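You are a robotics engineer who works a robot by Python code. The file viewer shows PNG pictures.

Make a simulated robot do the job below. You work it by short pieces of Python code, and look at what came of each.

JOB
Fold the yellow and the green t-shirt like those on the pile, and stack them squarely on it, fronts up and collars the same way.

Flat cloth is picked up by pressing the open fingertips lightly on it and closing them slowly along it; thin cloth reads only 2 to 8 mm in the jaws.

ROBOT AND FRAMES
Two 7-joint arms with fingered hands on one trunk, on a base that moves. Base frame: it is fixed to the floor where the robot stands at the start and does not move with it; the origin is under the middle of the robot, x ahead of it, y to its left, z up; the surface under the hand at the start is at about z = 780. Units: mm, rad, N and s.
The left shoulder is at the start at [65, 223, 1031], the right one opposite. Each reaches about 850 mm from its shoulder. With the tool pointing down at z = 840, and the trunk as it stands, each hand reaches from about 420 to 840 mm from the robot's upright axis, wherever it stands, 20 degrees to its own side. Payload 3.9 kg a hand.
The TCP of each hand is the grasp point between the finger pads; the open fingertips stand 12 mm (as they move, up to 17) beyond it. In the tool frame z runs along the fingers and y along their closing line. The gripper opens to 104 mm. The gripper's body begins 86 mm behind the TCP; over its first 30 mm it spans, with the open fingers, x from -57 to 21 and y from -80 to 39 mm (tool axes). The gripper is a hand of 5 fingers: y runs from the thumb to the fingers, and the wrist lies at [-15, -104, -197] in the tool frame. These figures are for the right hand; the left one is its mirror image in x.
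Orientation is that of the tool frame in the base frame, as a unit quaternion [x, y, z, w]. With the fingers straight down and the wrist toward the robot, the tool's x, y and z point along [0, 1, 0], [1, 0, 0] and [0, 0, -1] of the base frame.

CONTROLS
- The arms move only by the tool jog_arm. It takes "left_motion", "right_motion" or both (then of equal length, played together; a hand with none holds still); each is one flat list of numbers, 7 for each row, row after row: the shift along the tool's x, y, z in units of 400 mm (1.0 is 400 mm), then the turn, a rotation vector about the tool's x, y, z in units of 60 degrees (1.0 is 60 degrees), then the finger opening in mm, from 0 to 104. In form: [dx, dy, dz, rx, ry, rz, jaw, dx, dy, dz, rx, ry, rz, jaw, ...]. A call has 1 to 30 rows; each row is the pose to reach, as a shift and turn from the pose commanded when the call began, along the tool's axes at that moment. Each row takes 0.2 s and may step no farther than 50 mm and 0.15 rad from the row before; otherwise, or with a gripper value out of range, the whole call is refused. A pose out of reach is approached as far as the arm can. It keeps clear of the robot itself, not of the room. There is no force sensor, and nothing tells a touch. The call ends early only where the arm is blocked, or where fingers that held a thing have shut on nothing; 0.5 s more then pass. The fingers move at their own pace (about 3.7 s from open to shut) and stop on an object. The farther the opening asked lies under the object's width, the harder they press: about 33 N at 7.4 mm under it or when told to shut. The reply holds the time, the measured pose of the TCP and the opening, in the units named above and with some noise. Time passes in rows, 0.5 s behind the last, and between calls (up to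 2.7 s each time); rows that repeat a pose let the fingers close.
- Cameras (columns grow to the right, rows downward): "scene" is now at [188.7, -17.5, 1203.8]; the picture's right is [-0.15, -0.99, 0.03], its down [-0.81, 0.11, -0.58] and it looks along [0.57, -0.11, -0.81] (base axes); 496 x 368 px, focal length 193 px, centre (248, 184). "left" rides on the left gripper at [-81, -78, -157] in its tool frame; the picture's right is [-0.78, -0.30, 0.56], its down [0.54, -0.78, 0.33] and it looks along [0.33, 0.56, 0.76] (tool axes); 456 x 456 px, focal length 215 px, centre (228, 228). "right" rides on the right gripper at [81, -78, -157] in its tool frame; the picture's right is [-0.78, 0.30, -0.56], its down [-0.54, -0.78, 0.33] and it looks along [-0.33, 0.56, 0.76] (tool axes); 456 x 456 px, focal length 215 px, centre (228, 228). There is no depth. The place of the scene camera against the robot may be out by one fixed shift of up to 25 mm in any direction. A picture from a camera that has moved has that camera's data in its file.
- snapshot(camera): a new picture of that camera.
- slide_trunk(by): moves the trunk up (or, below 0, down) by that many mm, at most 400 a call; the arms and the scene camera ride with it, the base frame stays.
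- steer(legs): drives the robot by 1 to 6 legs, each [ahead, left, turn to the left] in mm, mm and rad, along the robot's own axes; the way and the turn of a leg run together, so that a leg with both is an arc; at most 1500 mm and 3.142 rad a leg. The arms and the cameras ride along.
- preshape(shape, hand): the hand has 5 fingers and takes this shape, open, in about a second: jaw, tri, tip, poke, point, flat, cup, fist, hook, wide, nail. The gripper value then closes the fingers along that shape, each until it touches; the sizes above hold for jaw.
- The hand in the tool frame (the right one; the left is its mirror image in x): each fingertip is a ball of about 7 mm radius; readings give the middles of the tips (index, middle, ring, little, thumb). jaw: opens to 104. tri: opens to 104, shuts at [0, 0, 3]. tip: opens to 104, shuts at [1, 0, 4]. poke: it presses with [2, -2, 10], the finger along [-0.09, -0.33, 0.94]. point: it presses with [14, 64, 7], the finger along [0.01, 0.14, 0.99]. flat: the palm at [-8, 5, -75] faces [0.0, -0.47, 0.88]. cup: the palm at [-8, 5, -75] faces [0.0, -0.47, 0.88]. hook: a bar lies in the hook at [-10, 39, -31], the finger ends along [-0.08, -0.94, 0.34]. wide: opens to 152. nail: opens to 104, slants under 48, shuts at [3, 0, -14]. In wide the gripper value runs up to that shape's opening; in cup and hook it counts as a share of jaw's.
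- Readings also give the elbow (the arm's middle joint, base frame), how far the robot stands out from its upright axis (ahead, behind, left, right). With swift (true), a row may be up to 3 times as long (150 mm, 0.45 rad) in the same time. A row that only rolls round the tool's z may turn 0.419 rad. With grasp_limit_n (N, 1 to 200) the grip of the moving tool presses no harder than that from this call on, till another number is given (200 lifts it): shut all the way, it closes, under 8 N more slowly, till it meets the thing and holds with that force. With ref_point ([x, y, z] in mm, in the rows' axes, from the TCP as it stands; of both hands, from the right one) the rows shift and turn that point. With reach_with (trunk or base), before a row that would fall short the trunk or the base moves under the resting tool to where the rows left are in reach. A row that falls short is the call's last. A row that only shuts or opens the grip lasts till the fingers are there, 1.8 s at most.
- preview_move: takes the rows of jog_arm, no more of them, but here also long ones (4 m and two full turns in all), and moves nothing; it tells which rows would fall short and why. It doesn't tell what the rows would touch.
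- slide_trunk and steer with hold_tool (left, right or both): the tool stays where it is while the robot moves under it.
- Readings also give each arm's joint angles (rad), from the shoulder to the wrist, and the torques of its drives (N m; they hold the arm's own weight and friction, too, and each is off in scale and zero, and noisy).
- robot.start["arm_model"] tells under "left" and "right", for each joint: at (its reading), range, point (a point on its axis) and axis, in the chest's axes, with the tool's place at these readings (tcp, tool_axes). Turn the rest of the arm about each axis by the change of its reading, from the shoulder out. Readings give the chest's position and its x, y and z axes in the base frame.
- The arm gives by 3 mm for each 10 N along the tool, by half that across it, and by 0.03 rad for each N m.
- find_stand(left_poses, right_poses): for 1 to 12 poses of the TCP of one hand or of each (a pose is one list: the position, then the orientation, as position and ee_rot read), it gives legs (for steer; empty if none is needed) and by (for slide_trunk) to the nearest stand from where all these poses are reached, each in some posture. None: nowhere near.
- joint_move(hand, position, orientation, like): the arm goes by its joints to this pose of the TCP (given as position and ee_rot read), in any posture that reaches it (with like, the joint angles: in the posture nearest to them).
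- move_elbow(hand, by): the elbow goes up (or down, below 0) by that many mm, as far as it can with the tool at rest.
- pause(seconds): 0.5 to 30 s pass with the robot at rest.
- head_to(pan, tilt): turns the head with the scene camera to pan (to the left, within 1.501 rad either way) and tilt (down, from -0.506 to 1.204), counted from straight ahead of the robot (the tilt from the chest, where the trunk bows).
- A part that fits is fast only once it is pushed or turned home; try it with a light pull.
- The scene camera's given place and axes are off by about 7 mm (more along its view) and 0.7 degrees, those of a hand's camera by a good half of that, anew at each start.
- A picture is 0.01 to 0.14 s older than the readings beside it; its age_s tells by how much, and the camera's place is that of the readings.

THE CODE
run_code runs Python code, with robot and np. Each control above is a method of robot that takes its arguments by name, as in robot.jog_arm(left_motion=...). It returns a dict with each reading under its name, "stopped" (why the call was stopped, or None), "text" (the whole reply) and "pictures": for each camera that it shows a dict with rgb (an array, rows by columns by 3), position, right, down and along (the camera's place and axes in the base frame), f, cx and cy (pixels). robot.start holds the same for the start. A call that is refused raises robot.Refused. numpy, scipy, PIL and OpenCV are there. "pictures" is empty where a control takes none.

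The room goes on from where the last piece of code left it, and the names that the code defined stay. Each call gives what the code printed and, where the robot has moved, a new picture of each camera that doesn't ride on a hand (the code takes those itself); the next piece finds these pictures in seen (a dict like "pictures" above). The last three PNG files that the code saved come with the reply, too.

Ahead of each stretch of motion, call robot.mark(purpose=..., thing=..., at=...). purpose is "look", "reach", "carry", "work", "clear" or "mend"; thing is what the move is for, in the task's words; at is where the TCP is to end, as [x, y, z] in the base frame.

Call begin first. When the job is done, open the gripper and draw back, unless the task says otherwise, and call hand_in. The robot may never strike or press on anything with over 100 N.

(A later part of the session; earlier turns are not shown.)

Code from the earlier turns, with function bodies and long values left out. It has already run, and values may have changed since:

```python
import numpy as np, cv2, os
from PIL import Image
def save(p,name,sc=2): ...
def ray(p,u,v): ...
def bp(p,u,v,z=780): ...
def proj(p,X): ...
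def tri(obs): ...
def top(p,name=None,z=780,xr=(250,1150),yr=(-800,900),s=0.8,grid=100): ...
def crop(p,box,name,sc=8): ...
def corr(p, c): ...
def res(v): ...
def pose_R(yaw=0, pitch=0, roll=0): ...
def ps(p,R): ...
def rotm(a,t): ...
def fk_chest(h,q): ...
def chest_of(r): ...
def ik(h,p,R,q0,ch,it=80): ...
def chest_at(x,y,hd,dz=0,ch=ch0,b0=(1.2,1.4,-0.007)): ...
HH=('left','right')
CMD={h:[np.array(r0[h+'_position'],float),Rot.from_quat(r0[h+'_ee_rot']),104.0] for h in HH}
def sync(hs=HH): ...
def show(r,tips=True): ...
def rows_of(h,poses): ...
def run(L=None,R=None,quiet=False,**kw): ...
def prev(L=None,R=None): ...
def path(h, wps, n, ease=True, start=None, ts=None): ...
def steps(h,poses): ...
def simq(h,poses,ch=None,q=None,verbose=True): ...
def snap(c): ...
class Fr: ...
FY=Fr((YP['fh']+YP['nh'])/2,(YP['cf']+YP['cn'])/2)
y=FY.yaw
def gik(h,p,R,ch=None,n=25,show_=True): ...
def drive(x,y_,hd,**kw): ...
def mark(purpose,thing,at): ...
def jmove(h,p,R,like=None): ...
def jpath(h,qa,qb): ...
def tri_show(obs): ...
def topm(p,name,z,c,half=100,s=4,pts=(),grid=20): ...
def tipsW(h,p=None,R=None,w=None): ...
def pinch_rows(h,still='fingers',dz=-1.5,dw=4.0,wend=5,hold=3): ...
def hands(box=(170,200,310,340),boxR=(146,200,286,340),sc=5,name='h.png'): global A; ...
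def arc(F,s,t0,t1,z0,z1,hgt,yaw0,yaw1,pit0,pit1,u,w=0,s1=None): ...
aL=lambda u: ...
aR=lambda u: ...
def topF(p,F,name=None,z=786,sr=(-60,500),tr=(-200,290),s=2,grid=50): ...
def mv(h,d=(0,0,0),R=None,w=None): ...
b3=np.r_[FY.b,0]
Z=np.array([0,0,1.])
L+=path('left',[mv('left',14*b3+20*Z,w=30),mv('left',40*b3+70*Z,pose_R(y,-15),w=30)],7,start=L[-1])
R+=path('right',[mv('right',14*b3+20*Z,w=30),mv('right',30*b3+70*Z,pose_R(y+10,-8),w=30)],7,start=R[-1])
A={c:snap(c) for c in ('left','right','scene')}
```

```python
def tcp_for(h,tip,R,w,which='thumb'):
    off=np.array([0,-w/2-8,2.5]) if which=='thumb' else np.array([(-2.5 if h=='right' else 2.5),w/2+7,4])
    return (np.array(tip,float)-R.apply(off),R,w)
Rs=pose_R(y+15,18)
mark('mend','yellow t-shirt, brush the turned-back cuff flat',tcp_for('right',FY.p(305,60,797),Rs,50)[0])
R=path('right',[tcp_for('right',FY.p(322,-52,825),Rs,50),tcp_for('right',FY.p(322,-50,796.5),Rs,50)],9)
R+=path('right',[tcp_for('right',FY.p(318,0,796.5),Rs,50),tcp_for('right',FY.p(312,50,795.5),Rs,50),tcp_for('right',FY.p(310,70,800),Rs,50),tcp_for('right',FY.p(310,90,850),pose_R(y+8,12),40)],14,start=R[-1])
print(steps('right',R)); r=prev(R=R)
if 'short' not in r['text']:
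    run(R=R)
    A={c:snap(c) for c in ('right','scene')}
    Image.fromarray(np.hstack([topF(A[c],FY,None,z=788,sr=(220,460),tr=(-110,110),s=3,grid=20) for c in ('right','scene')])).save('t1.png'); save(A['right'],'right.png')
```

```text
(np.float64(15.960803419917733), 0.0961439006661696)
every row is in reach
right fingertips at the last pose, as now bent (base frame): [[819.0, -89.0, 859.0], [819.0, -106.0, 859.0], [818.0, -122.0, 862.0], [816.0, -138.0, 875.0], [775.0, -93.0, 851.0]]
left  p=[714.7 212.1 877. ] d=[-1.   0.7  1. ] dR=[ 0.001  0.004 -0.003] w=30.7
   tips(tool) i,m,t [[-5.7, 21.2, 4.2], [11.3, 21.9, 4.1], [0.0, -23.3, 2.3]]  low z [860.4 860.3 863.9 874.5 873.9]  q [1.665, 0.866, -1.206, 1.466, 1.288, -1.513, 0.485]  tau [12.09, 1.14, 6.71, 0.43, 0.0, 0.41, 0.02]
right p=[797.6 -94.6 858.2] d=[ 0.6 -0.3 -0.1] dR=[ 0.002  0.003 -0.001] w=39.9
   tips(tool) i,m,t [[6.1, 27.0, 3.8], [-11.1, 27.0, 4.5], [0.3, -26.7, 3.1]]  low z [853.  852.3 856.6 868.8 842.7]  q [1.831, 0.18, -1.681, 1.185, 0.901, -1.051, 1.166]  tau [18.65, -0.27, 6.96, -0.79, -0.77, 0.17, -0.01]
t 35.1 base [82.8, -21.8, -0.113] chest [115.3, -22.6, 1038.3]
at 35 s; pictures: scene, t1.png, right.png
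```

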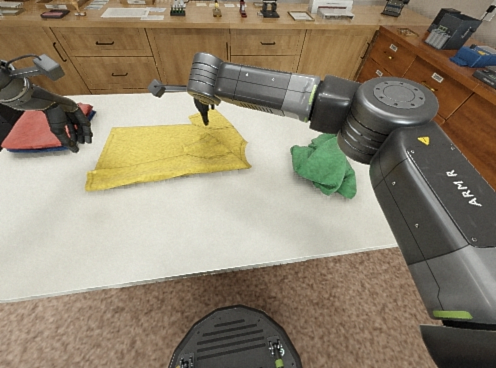

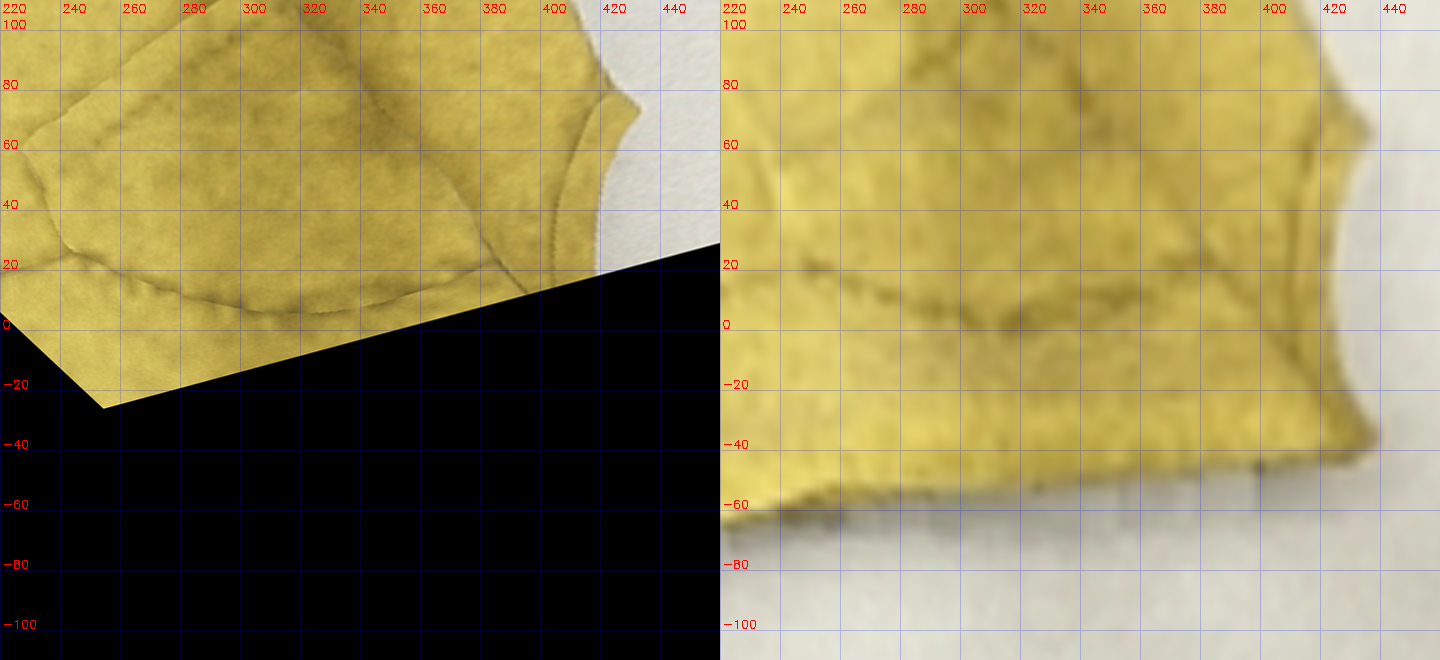

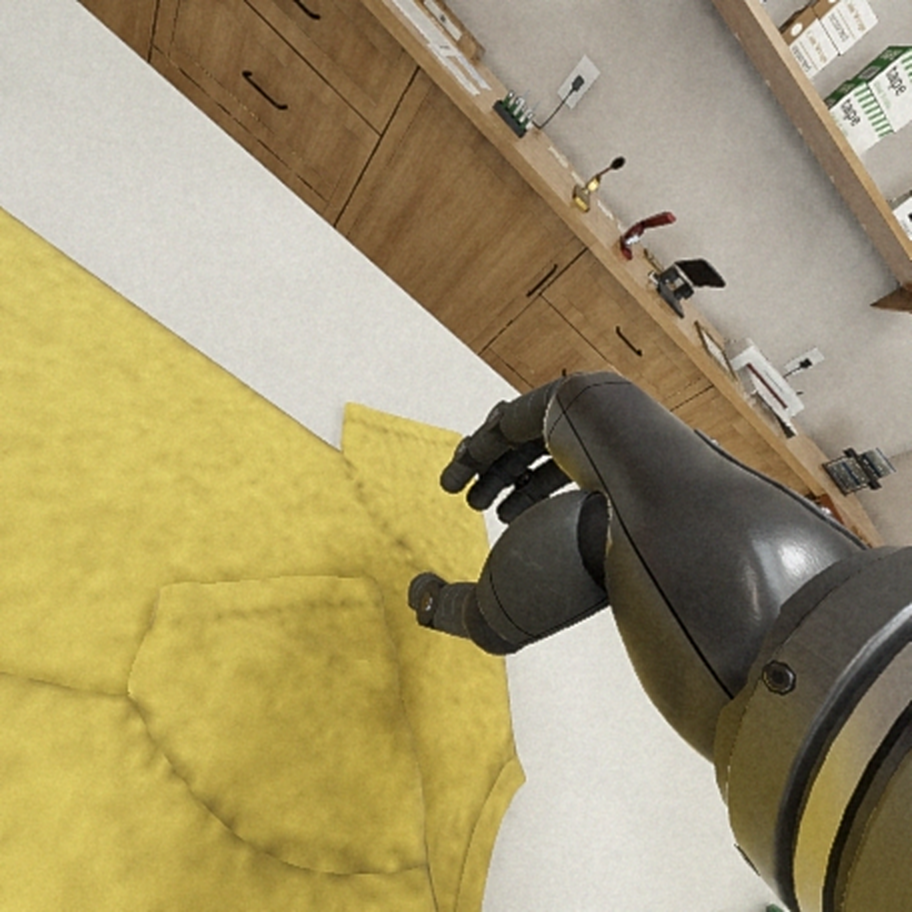

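```python
A['left']=snap('left')
topF(A['scene'],FY,'t1.png',tr=(-150,320)); topF(A['right'],FY,'t2.png',tr=(-150,320)); topF(A['left'],FY,'t3.png',tr=(-150,320))
```

```text
at 35 s; pictures: t1.png, t2.png, t3.png
```

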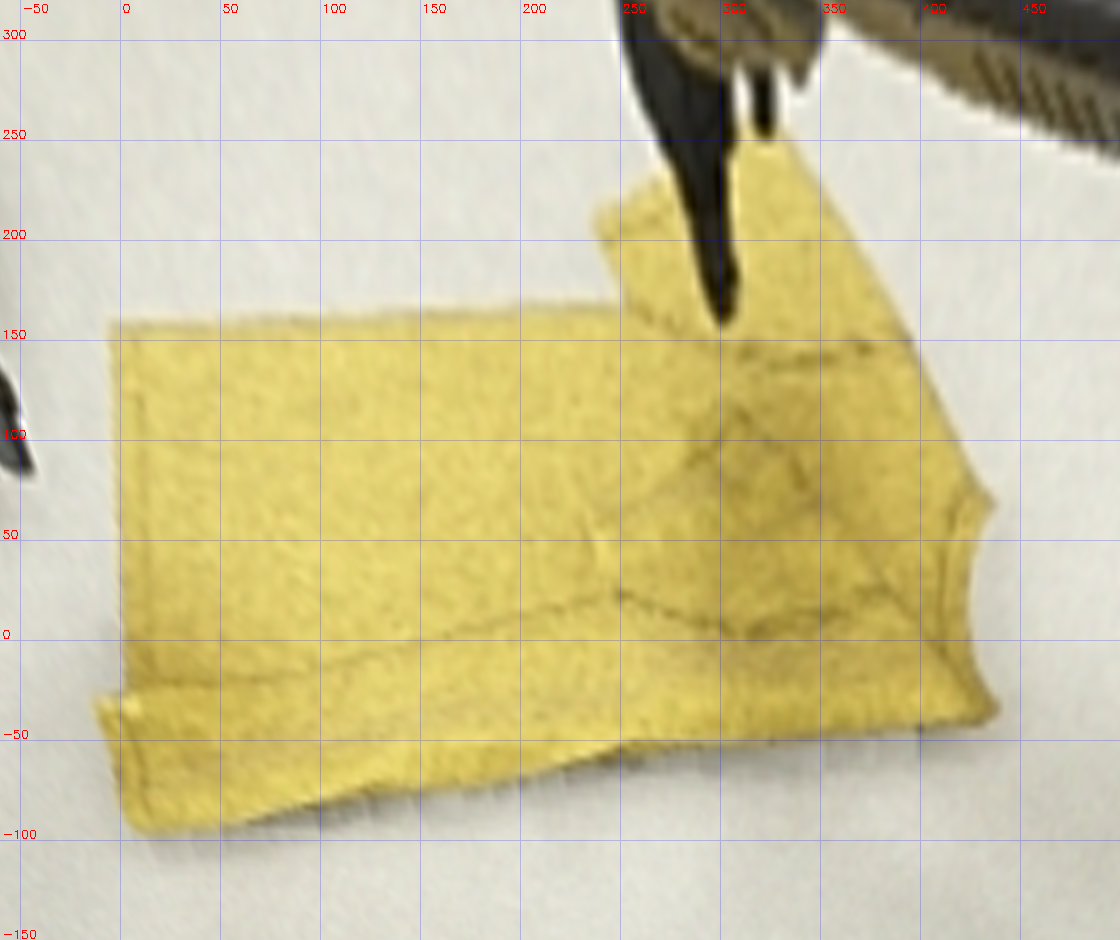

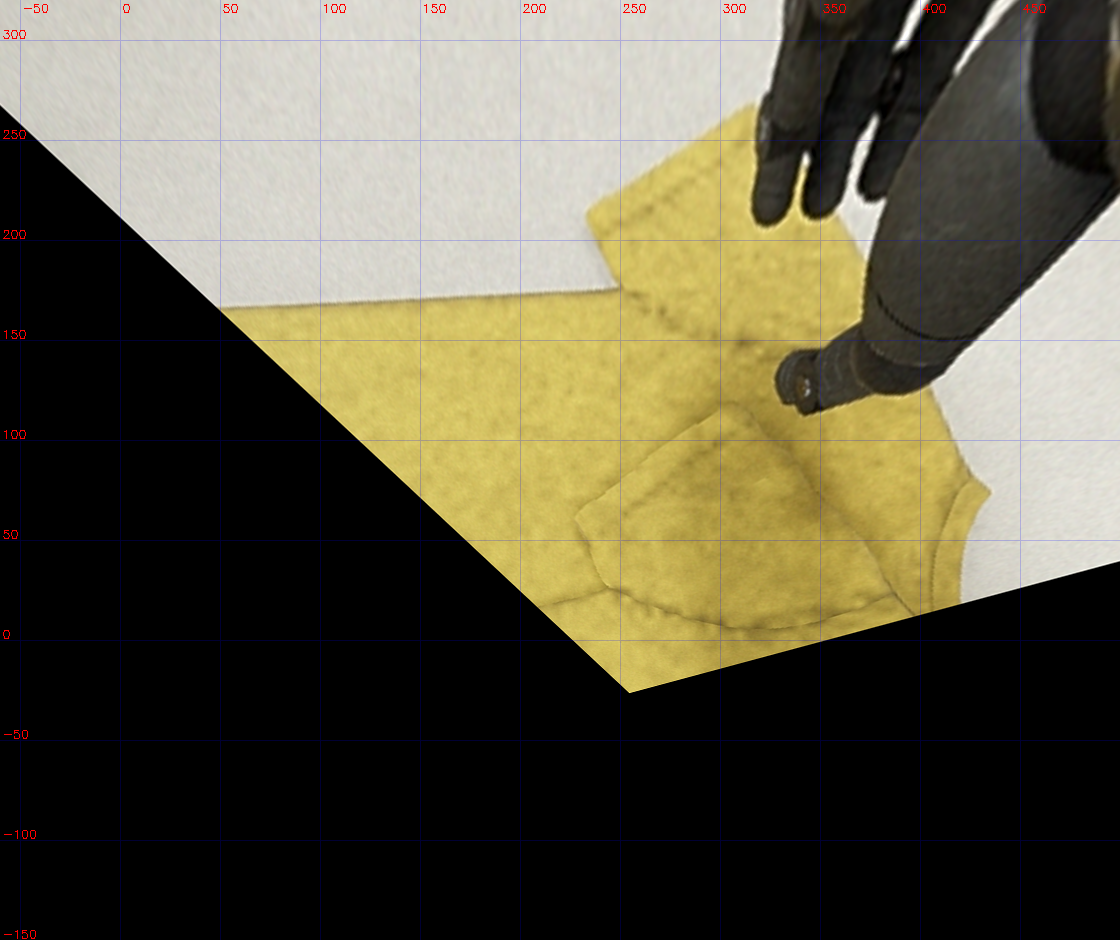

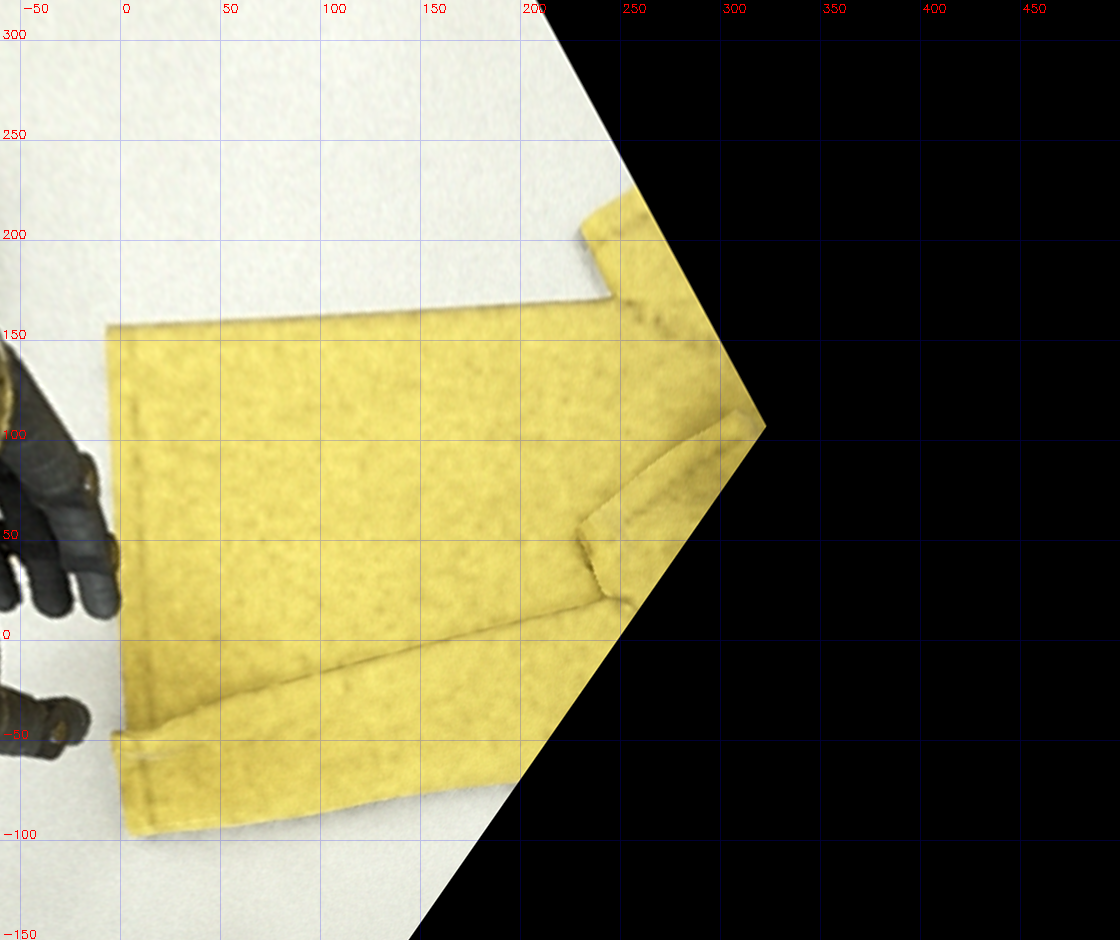

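```python
def patch(p,c,z,half=18,step=1.0):
    g=np.arange(-half,half+.01,step); X,Y=np.meshgrid(c[0]+g,c[1]+g); G=np.stack([X,Y,np.full_like(X,z)],-1)
    uv,a=proj(p,G); uv=uv-0.5
    if uv.min()<0 or uv[...,0].max()>p['rgb'].shape[1]-1 or uv[...,1].max()>p['rgb'].shape[0]-1: return None
    im=cv2.remap(np.asarray(p['rgb']).astype(np.float32)[...,:2].mean(-1),uv[...,0].astype(np.float32),uv[...,1].astype(np.float32),cv2.INTER_CUBIC)
    im=cv2.GaussianBlur(im,(0,0),1.0)-cv2.GaussianBlur(im,(0,0),5); return im
def stereo(p1,p2,c,zs=np.arange(770,815,0.5),half=16):
    base=np.array(p2['position'][:2])-p1['position'][:2]; base/=np.linalg.norm(base); n=np.array([-base[1],base[0]])
    best=(-1,None,None)
    for z in zs:
        a=patch(p1,c,z,half)
        if a is None: continue
        for o in (-4,-3,-2,-1,0,1,2,3,4):
            b=patch(p2,np.array(c[:2])+o*n,z,half)
            if b is None: continue
            s=np.corrcoef(a.ravel(),b.ravel())[0,1]
            if s>best[0]: best=(round(float(s),2),float(z),o)
    return best
for st in [(150,100),(190,120),(200,60),(230,130),(200,90),(255,62),(270,78),(285,92),(210,30),(255,120)]:
    print(st,stereo(A['right'],A['left'],FY.p(*st,0),half=12))
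```

```text
(150, 100) (0.71, 781.0, 4)
(190, 120) (0.84, 780.5, 4)
(200, 60) (0.91, 779.5, 4)
(230, 130) (0.84, 779.0, 4)
(200, 90) (0.8, 779.0, 4)
(255, 62) (0.93, 786.0, 4)
(270, 78) (0.95, 785.0, 4)
(285, 92) (0.92, 786.0, 4)
(210, 30) (-1, None, None)
(255, 120) (0.87, 778.0, 4)
at 35 s; pictures: none, as the robot has not moved
```

```python
FY2=Fr(FY.p(3,-4,0)[:2],FY.p(437,19,0)[:2]); y2=FY2.yaw; print(y2)
Rr=pose_R(y+36,1)
gR=FY.p(290,93.5,796.8)
pinL=tcp_for('left',FY.p(24,-62,793.5),pose_R(y,-14),30,'fingers')
mark('mend','yellow t-shirt, take the near sleeve to lay it again',gR)
R=path('right',[(gR+22*Z,Rr,28),(gR,Rr,28)],10); L=path('left',[(pinL[0]+25*Z,pinL[1],30),pinL],10)
print(steps('right',R),steps('left',L))
run(L,R,grasp_limit_n=8); hands()
```

```text
-7.25736127534433
(np.float64(13.227535690888544), 0.09529142682335282) (np.float64(14.05459855735328), 0.0034605073667660215)
left  p=[650.2 217.1 803.2] d=[-0.9  0.6  0.5] dR=[-0.002  0.004 -0.001] w=30.7
   tips(tool) i,m,t [[-5.7, 21.2, 4.2], [11.3, 21.9, 4.1], [0.0, -23.3, 2.3]]  low z [786.9 786.8 790.5 801.1 799.7]  q [1.496, 1.056, -1.246, 1.796, 1.22, -1.365, 0.656]  tau [9.61, 3.06, 7.59, 0.18, -0.08, 0.36, 0.02]
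right p=[778.  -74.1 796.7] d=[ 0.9  0.1 -0.1] dR=[0.002 0.    0.   ] w=29.2
   tips(tool) i,m,t [[6.6, 20.9, 4.0], [-11.0, 21.2, 3.9], [0.0, -22.2, 2.8]]  low z [786.1 786.2 790.  801.2 786.5]  q [1.71, 0.168, -1.597, 1.005, 1.323, -0.874, 0.365]  tau [19.37, -0.84, 6.85, -0.07, -0.29, 0.58, 0.01]
t 37.6 base [82.8, -21.9, -0.113] chest [115.0, -22.5, 1038.1]
at 38 s; pictures: scene, h.png
```

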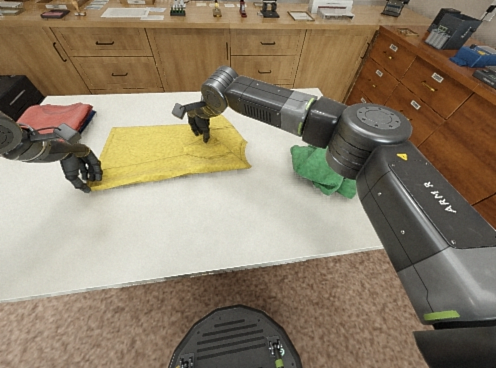

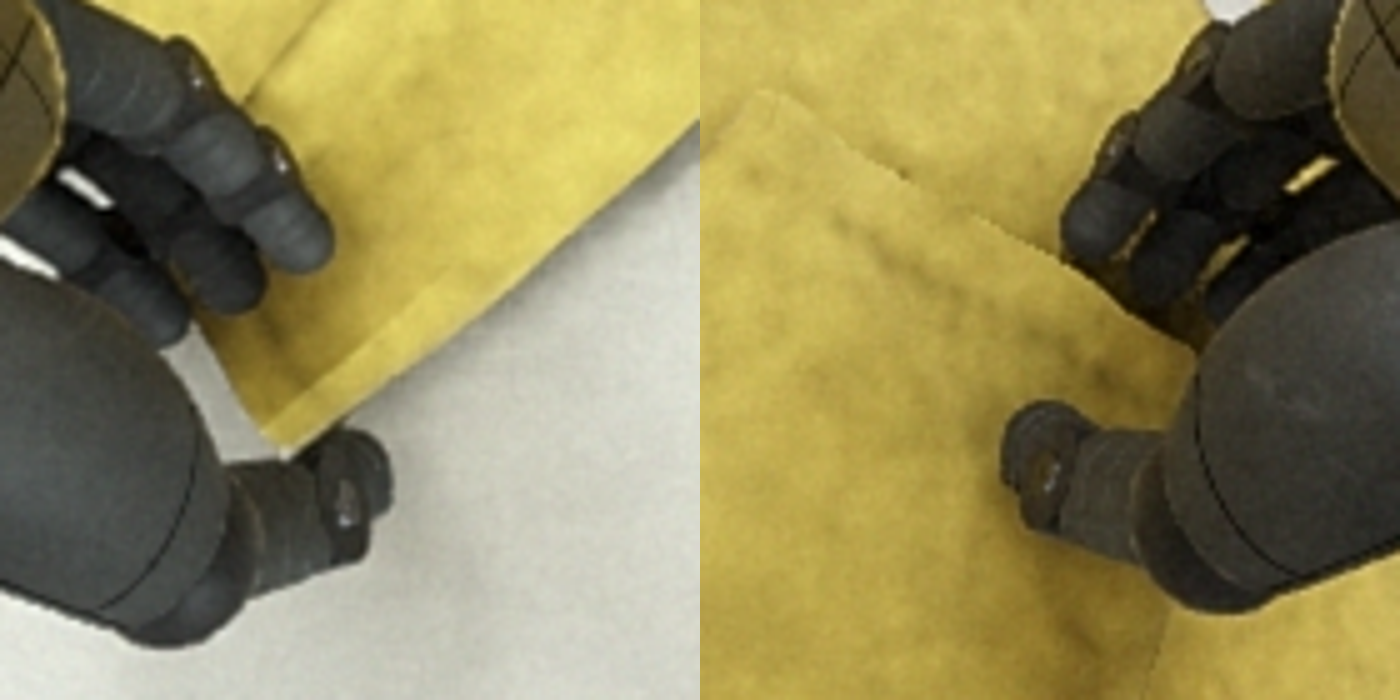

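```python
run(R=pinch_rows('right','thumb',dz=-0.8,dw=4.0,wend=4,hold=3),grasp_limit_n=8); hands()
```

```text
left  p=[650.4 217.1 803.3] d=[-0.7  0.6  0.6] dR=[-0.002  0.004 -0.001] w=30.4
   tips(tool) i,m,t [[-5.7, 21.2, 4.2], [10.9, 22.6, 4.0], [0.0, -23.3, 2.3]]  low z [787.  786.9 790.6 801.2 799.8]  q [1.496, 1.056, -1.246, 1.796, 1.22, -1.365, 0.656]  tau [9.84, 2.86, 6.98, 0.4, -0.02, 0.4, -0.02]
right p=[766.6 -79.9 795.7] d=[ 0.3 -0.5 -0.3] dR=[ 0.002  0.    -0.002] w=7.0
   tips(tool) i,m,t [[5.3, 9.9, 2.6], [-11.2, 9.5, 3.4], [1.0, -5.5, 0.6]]  low z [786.3 785.4 789.1 800.4 788. ]  q [1.712, 0.215, -1.604, 1.093, 1.292, -0.881, 0.417]  tau [19.28, -0.62, 7.33, -0.08, -0.27, 0.59, 0.05]
t 40.2 base [82.8, -21.9, -0.113] chest [115.1, -22.6, 1038.1]
at 40 s; pictures: scene, h.png
```

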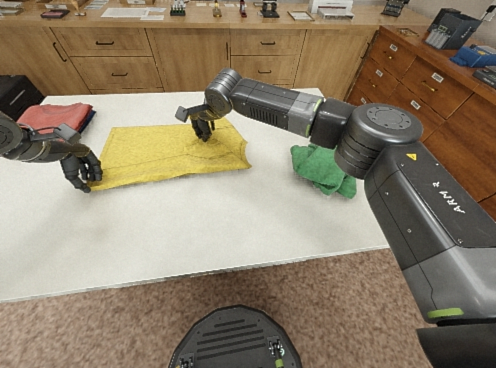

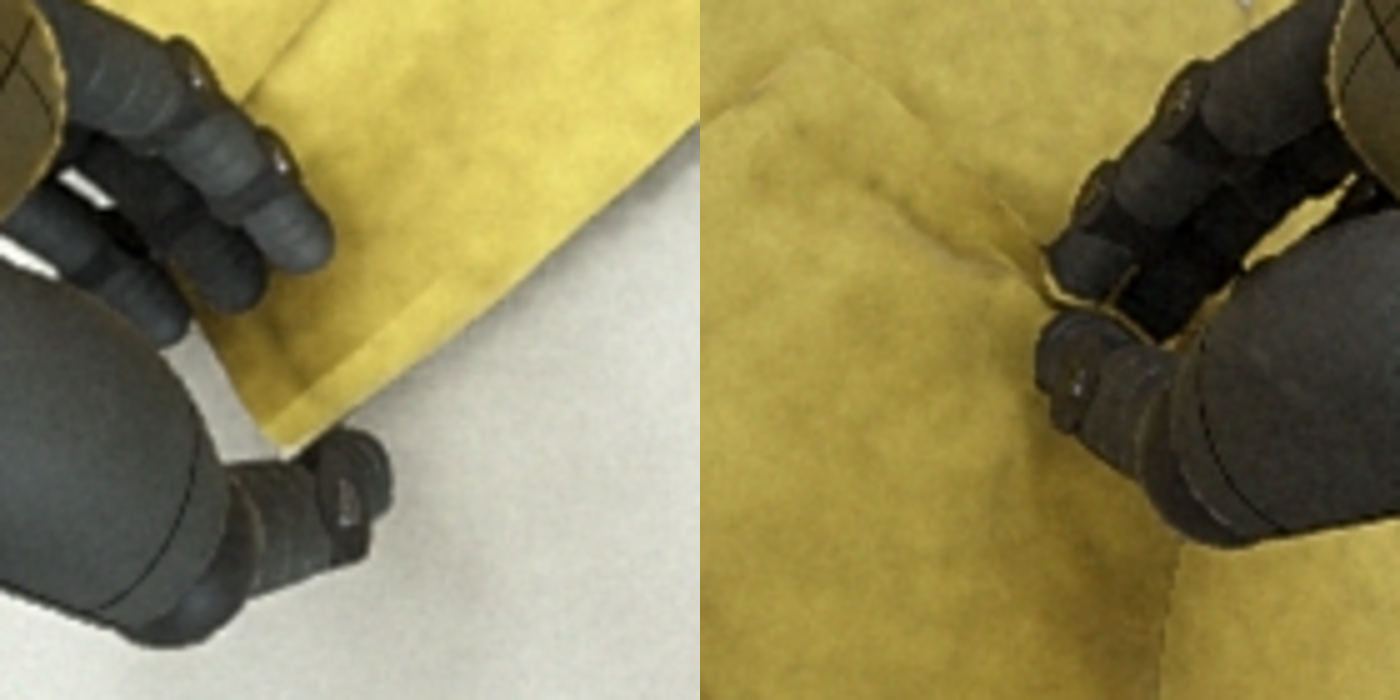

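```python
s0,t0=FY2.st(CMD['right'][0]); print(s0,t0)
mark('mend','yellow t-shirt, raise the near sleeve and lay it again',FY2.p(316,43,803))
R=path('right',[(FY2.p(s0+4,t0-14,835),pose_R(y+33,0),0),(FY2.p(308,-5,890),pose_R(y+28,0),0),(FY2.p(314,-60,912),pose_R(y+24,0),0),(FY2.p(316,-100,905),pose_R(y+22,0),0)],16)
r=prev(R=R)
if 'short' not in r['text']:
    run(R=R)
    A={c:snap(c) for c in ('left','right','scene')}
    topF(A['scene'],FY2,'t1.png'); save(A['right'],'right.png'); save(A['left'],'left.png')
```

```text
298.3 72.1
every row is in reach
right fingertips at the last pose, as now bent (base frame): [[601.0, -68.0, 902.0], [604.0, -84.0, 902.0], [605.0, -100.0, 905.0], [610.0, -116.0, 917.0], [588.0, -75.0, 904.0]]
left  p=[650.3 217.  803.3] d=[-0.8  0.5  0.6] dR=[-0.002  0.004 -0.001] w=31.3
   tips(tool) i,m,t [[-5.7, 21.2, 4.2], [11.0, 22.1, 4.5], [0.0, -23.3, 2.3]]  low z [787.  786.5 790.6 801.2 799.8]  q [1.496, 1.056, -1.246, 1.792, 1.22, -1.363, 0.654]  tau [10.1, 2.86, 7.3, 0.72, -0.15, 0.41, 0.04]
right p=[593.4 -75.3 904.7] d=[ 0.1 -0.1 -0.3] dR=[-0.003 -0.     0.005] w=5.6
   tips(tool) i,m,t [[6.1, 7.9, 4.5], [-10.5, 7.1, 3.2], [1.0, -5.5, 0.6]]  low z [893.2 894.5 897.4 909.7 897.1]  q [1.995, 0.438, -1.599, 1.908, 1.185, -1.316, 1.223]  tau [14.69, -0.13, 7.73, -1.64, -0.77, 0.02, -0.01]
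t 43.8 base [82.8, -21.9, -0.113] chest [114.4, -22.8, 1038.2]
at 44 s; pictures: scene, t1.png, right.png, left.png
```

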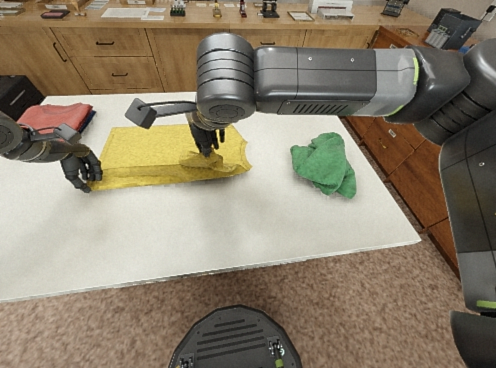

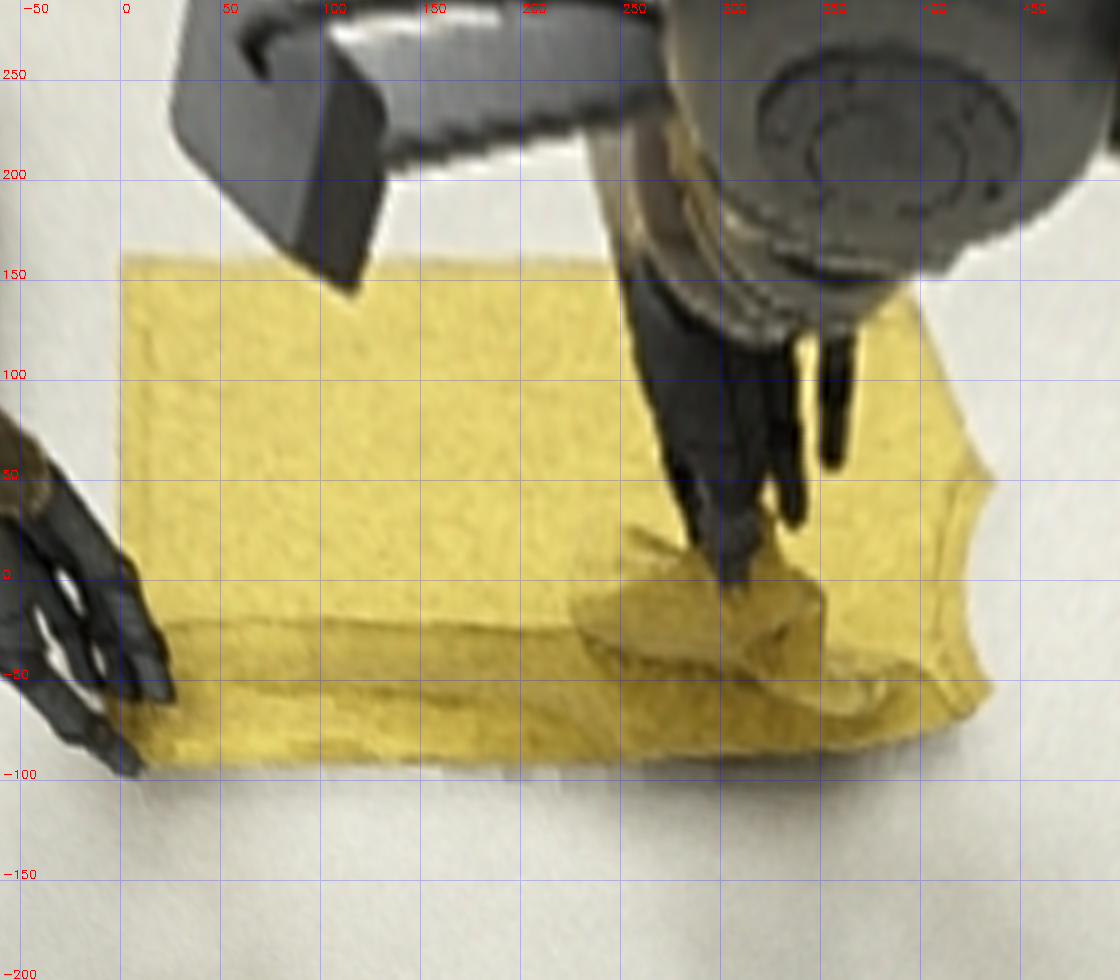

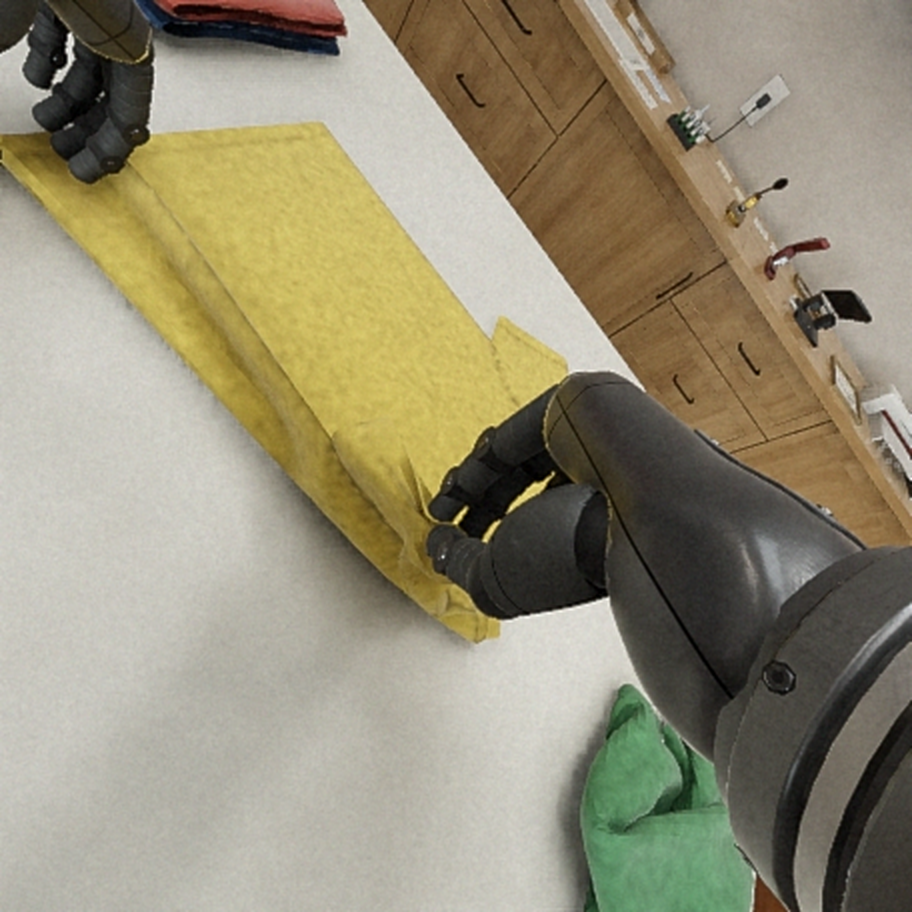

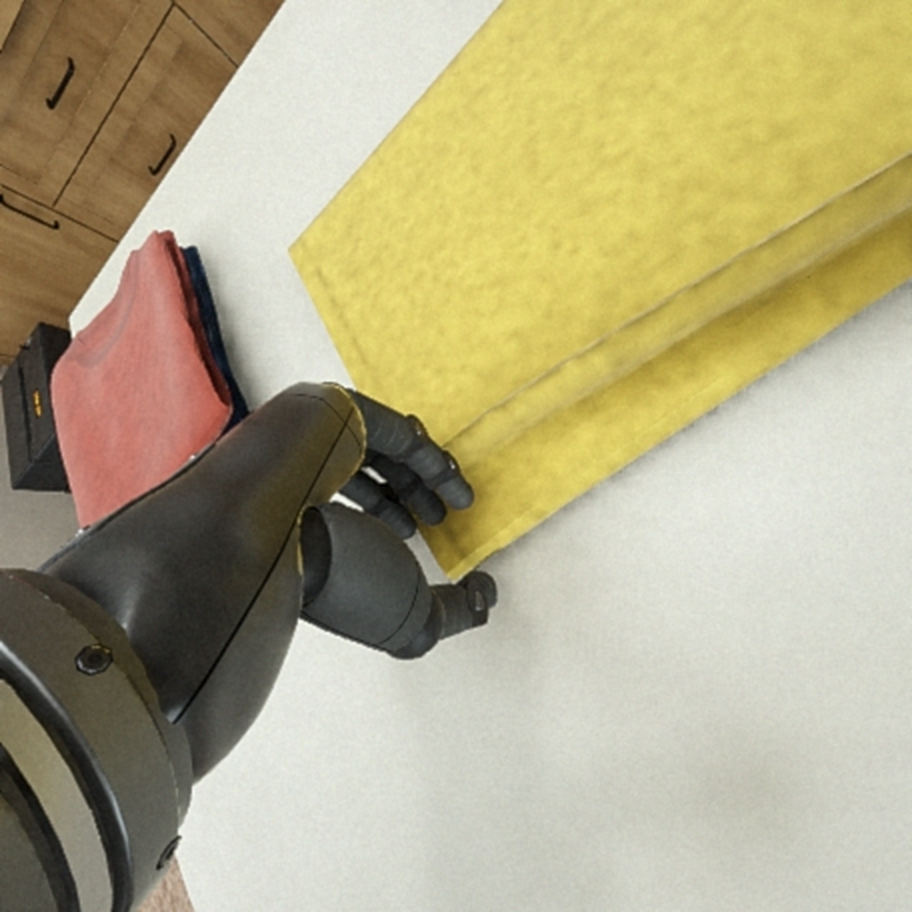

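```python
R=path('right',[(FY2.p(314,-145,897),pose_R(y+25,0),0),(FY2.p(312,-190,868),pose_R(y+27,0),0)],8)
r=prev(R=R)
if 'short' not in r['text']:
    run(R=R)
    A={c:snap(c) for c in ('left','right','scene')}
    topF(A['scene'],FY2,'t1.png'); save(A['right'],'right.png')
```

```text
every row is in reach
right fingertips at the last pose, as now bent (base frame): [[511.0, -52.0, 864.0], [514.0, -68.0, 865.0], [516.0, -85.0, 868.0], [523.0, -99.0, 880.0], [500.0, -60.0, 867.0]]
left  p=[650.3 217.  803.1] d=[-0.8  0.5  0.4] dR=[-0.002  0.004 -0.001] w=31.3
   tips(tool) i,m,t [[-5.7, 21.2, 4.2], [11.0, 22.1, 4.5], [0.0, -23.3, 2.3]]  low z [786.8 786.3 790.4 801.  799.6]  q [1.492, 1.054, -1.248, 1.791, 1.22, -1.361, 0.653]  tau [9.36, 2.86, 7.9, 0.71, -0.04, 0.34, -0.01]
right p=[504.9 -59.7 868.1] d=[0.3 0.1 0.1] dR=[-0.001  0.006 -0.003] w=5.6
   tips(tool) i,m,t [[6.1, 7.9, 4.5], [-10.5, 7.1, 3.2], [1.0, -5.5, 0.6]]  low z [856.6 857.9 860.7 872.9 860.5]  q [1.969, 0.447, -1.641, 2.21, 1.091, -1.361, 1.449]  tau [13.18, -0.38, 6.97, -1.39, -0.72, -0.06, -0.06]
t 46.6 base [82.9, -21.9, -0.113] chest [114.0, -22.7, 1039.0]
at 47 s; pictures: scene, t1.png, right.png
```

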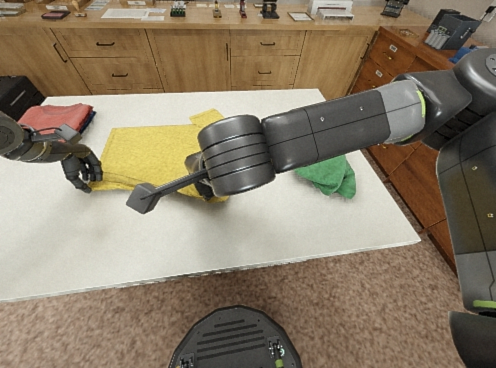

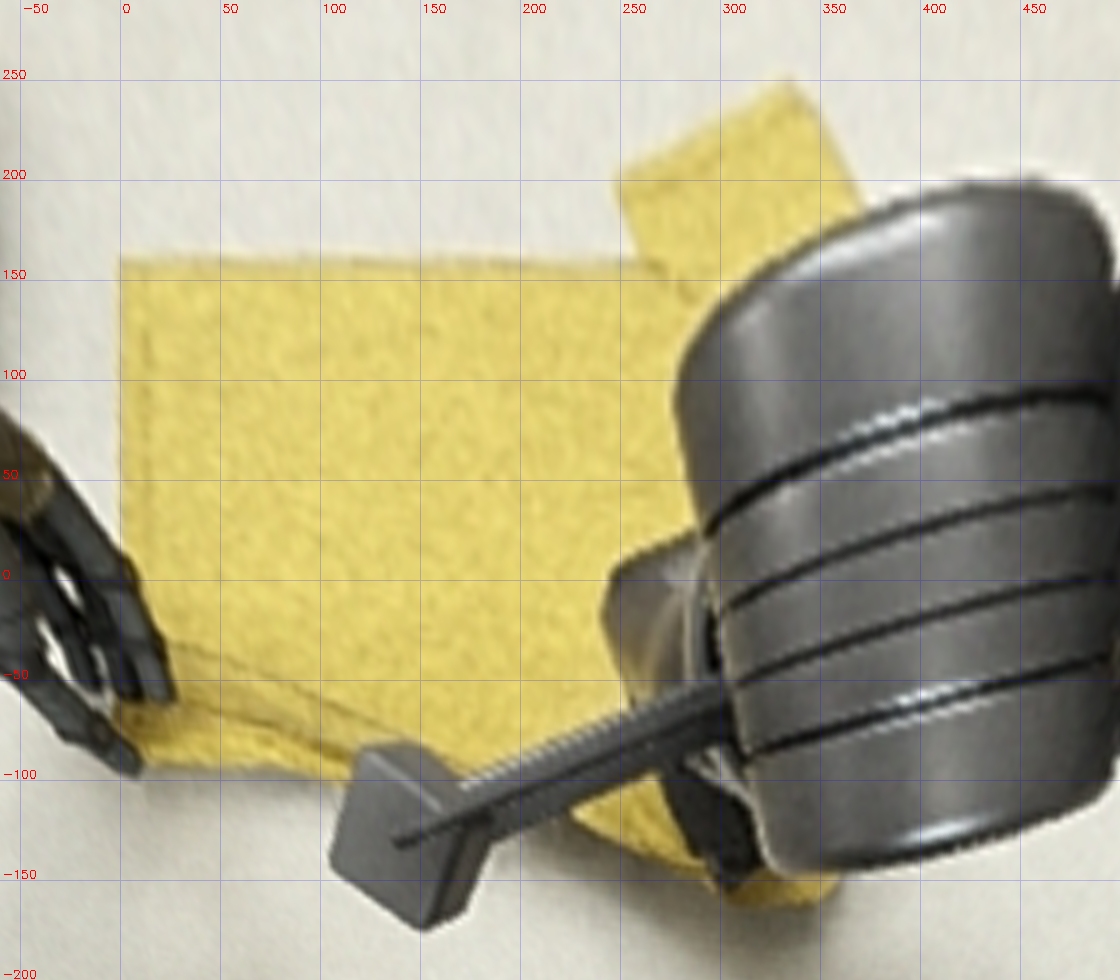

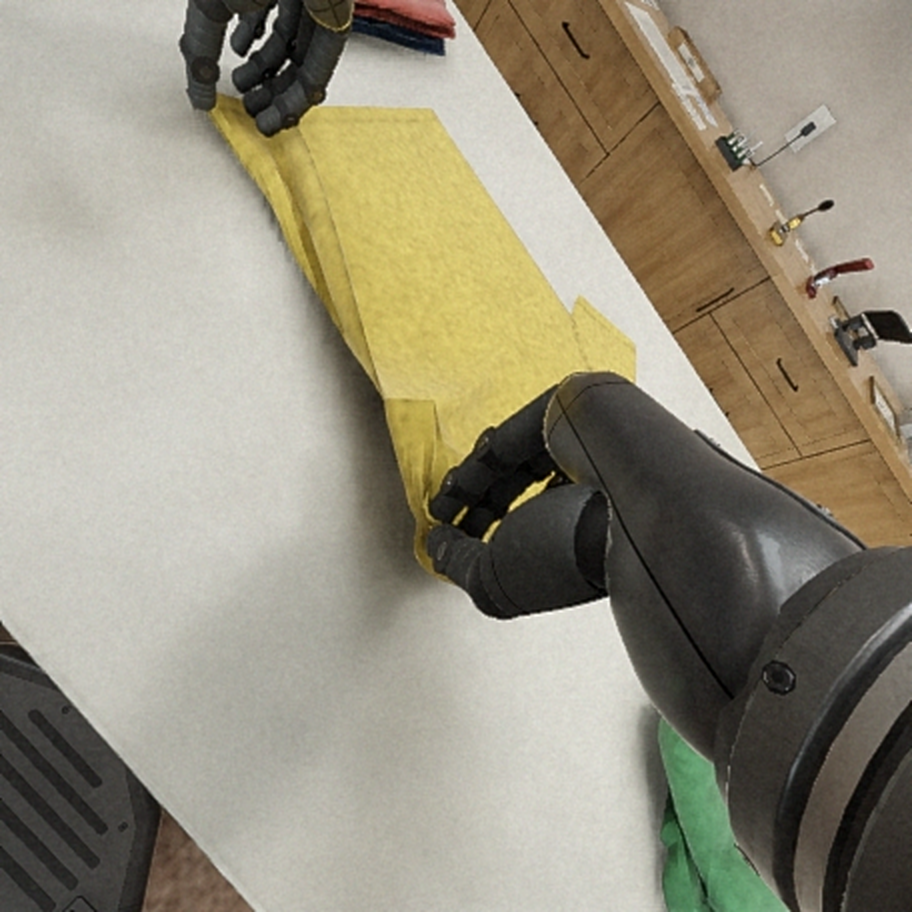

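```python
R=path('right',[(FY2.p(314,-130,880),pose_R(y+26,-4),0),(FY2.p(316,-70,870),pose_R(y+27,-10),0),(FY2.p(316,-15,838),pose_R(y+29,-17),0),(FY2.p(316,22,810),pose_R(y+30,-22),0)],16)
r=prev(R=R)
if 'short' not in r['text']:
    run(R=R)
    A={c:snap(c) for c in ('left','right','scene')}
    topF(A['scene'],FY2,'t1.png'); topF(A['right'],FY2,'t2.png',z=785,sr=(100,480),tr=(-150,280),s=2.5)
```

```text
every row is in reach
right fingertips at the last pose, as now bent (base frame): [[718.0, -83.0, 803.0], [723.0, -99.0, 805.0], [727.0, -115.0, 809.0], [738.0, -128.0, 819.0], [709.0, -91.0, 811.0]]
left  p=[650.4 216.9 803.3] d=[-0.7  0.4  0.6] dR=[-0.002  0.004 -0.001] w=31.3
   tips(tool) i,m,t [[-5.7, 21.2, 4.2], [11.0, 22.1, 4.5], [0.0, -23.3, 2.3]]  low z [787.  786.5 790.6 801.2 799.8]  q [1.492, 1.056, -1.248, 1.794, 1.218, -1.361, 0.656]  tau [9.98, 3.12, 7.25, 0.73, 0.05, 0.39, -0.01]
right p=[715.3 -91.  809.3] d=[ 0.9 -0.4 -0.7] dR=[-0.005  0.001 -0.002] w=5.5
   tips(tool) i,m,t [[6.1, 7.9, 4.5], [-10.5, 7.1, 3.2], [1.0, -5.5, 0.6]]  low z [795.1 796.7 800.7 811.4 803.8]  q [1.78, 0.075, -1.606, 0.885, 1.51, -1.311, 0.367]  tau [20.16, 0.32, 5.67, -0.27, -0.13, 0.17, 0.02]
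t 50.4 base [82.8, -21.9, -0.113] chest [114.6, -22.5, 1039.5]
at 50 s; pictures: scene, t1.png, t2.png
```

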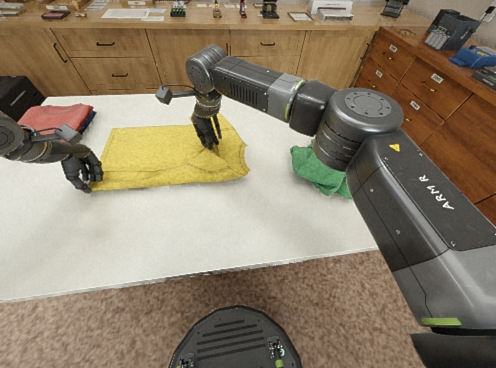

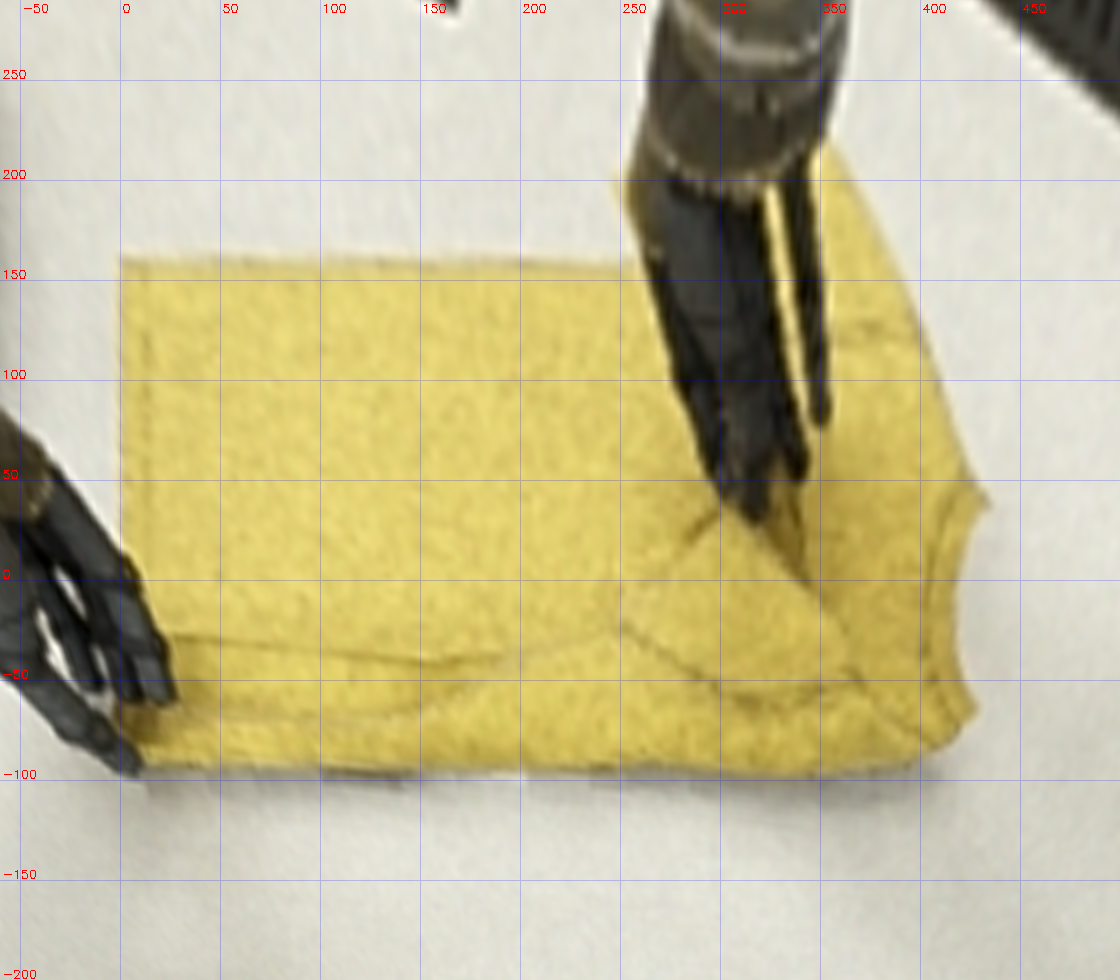

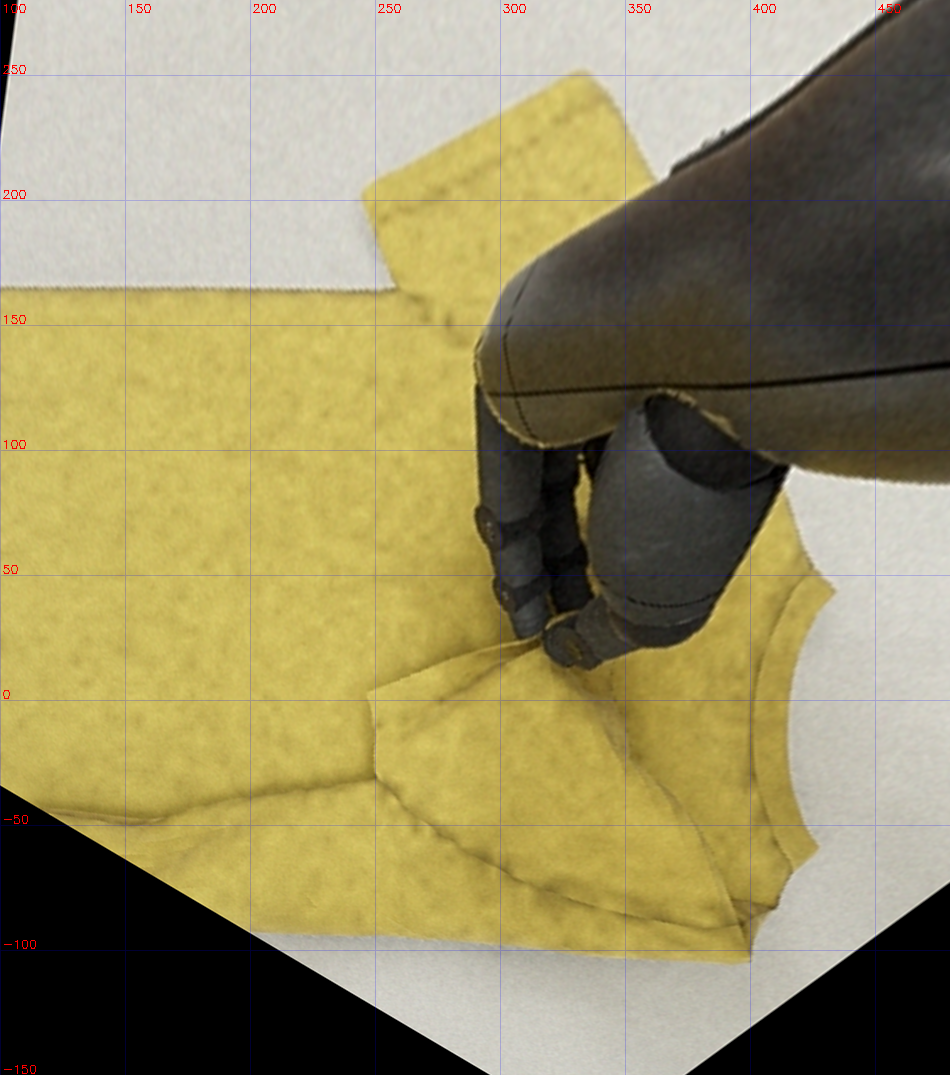

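```python
b3=np.r_[FY2.b,0]; a3=np.r_[FY2.a,0]
R=path('right',[(FY2.p(320,29,803),CMD['right'][1],0)],3)
R+=path('right',[(FY2.p(320,31,806),CMD['right'][1],22)],4,start=R[-1],ease=False)
R+=path('right',[(FY2.p(318,45,826),CMD['right'][1],26),(FY2.p(318,70,870),pose_R(y2+28,0),26)],7,start=R[-1])
L=[tuple(CMD['left'])]*7+path('left',[mv('left',20*Z),(FY2.p(22,10,870),pose_R(y2,0),26)],7)
mark('clear','yellow t-shirt, let go of the near side',R[-1][0])
run(L,R)
A={c:snap(c) for c in ('left','right','scene')}
topF(A['scene'],FY2,'t1.png'); save(A['right'],'right.png'); save(A['left'],'left.png')
```

```text
left  p=[739.2 203.6 870.5] d=[-0.4  1.   0.5] dR=[-0.003  0.    -0.002] w=26.4
   tips(tool) i,m,t [[-6.0, 20.5, 3.5], [11.2, 19.9, 4.1], [-0.5, -20.0, 2.5]]  low z [860.  859.4 862.8 875.5 861. ]  q [1.588, 0.942, -1.201, 1.63, 1.093, -1.278, 0.654]  tau [10.82, 2.91, 7.55, 1.12, -0.28, 0.68, 0.03]
right p=[762.5 -98.7 869.1] d=[ 0.8 -0.1 -0.9] dR=[-0.002  0.001 -0.002] w=25.9
   tips(tool) i,m,t [[6.6, 19.3, 4.3], [-11.1, 20.6, 3.9], [0.1, -19.8, 2.6]]  low z [857.8 858.2 862.6 874.4 859.5]  q [1.861, 0.25, -1.62, 1.141, 1.37, -1.004, 0.501]  tau [18.89, -0.21, 7.52, -0.69, -0.29, 0.49, -0.02]
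t 54.3 base [82.8, -21.8, -0.113] chest [114.9, -22.8, 1039.1]
at 54 s; pictures: scene, t1.png, right.png, left.png
```

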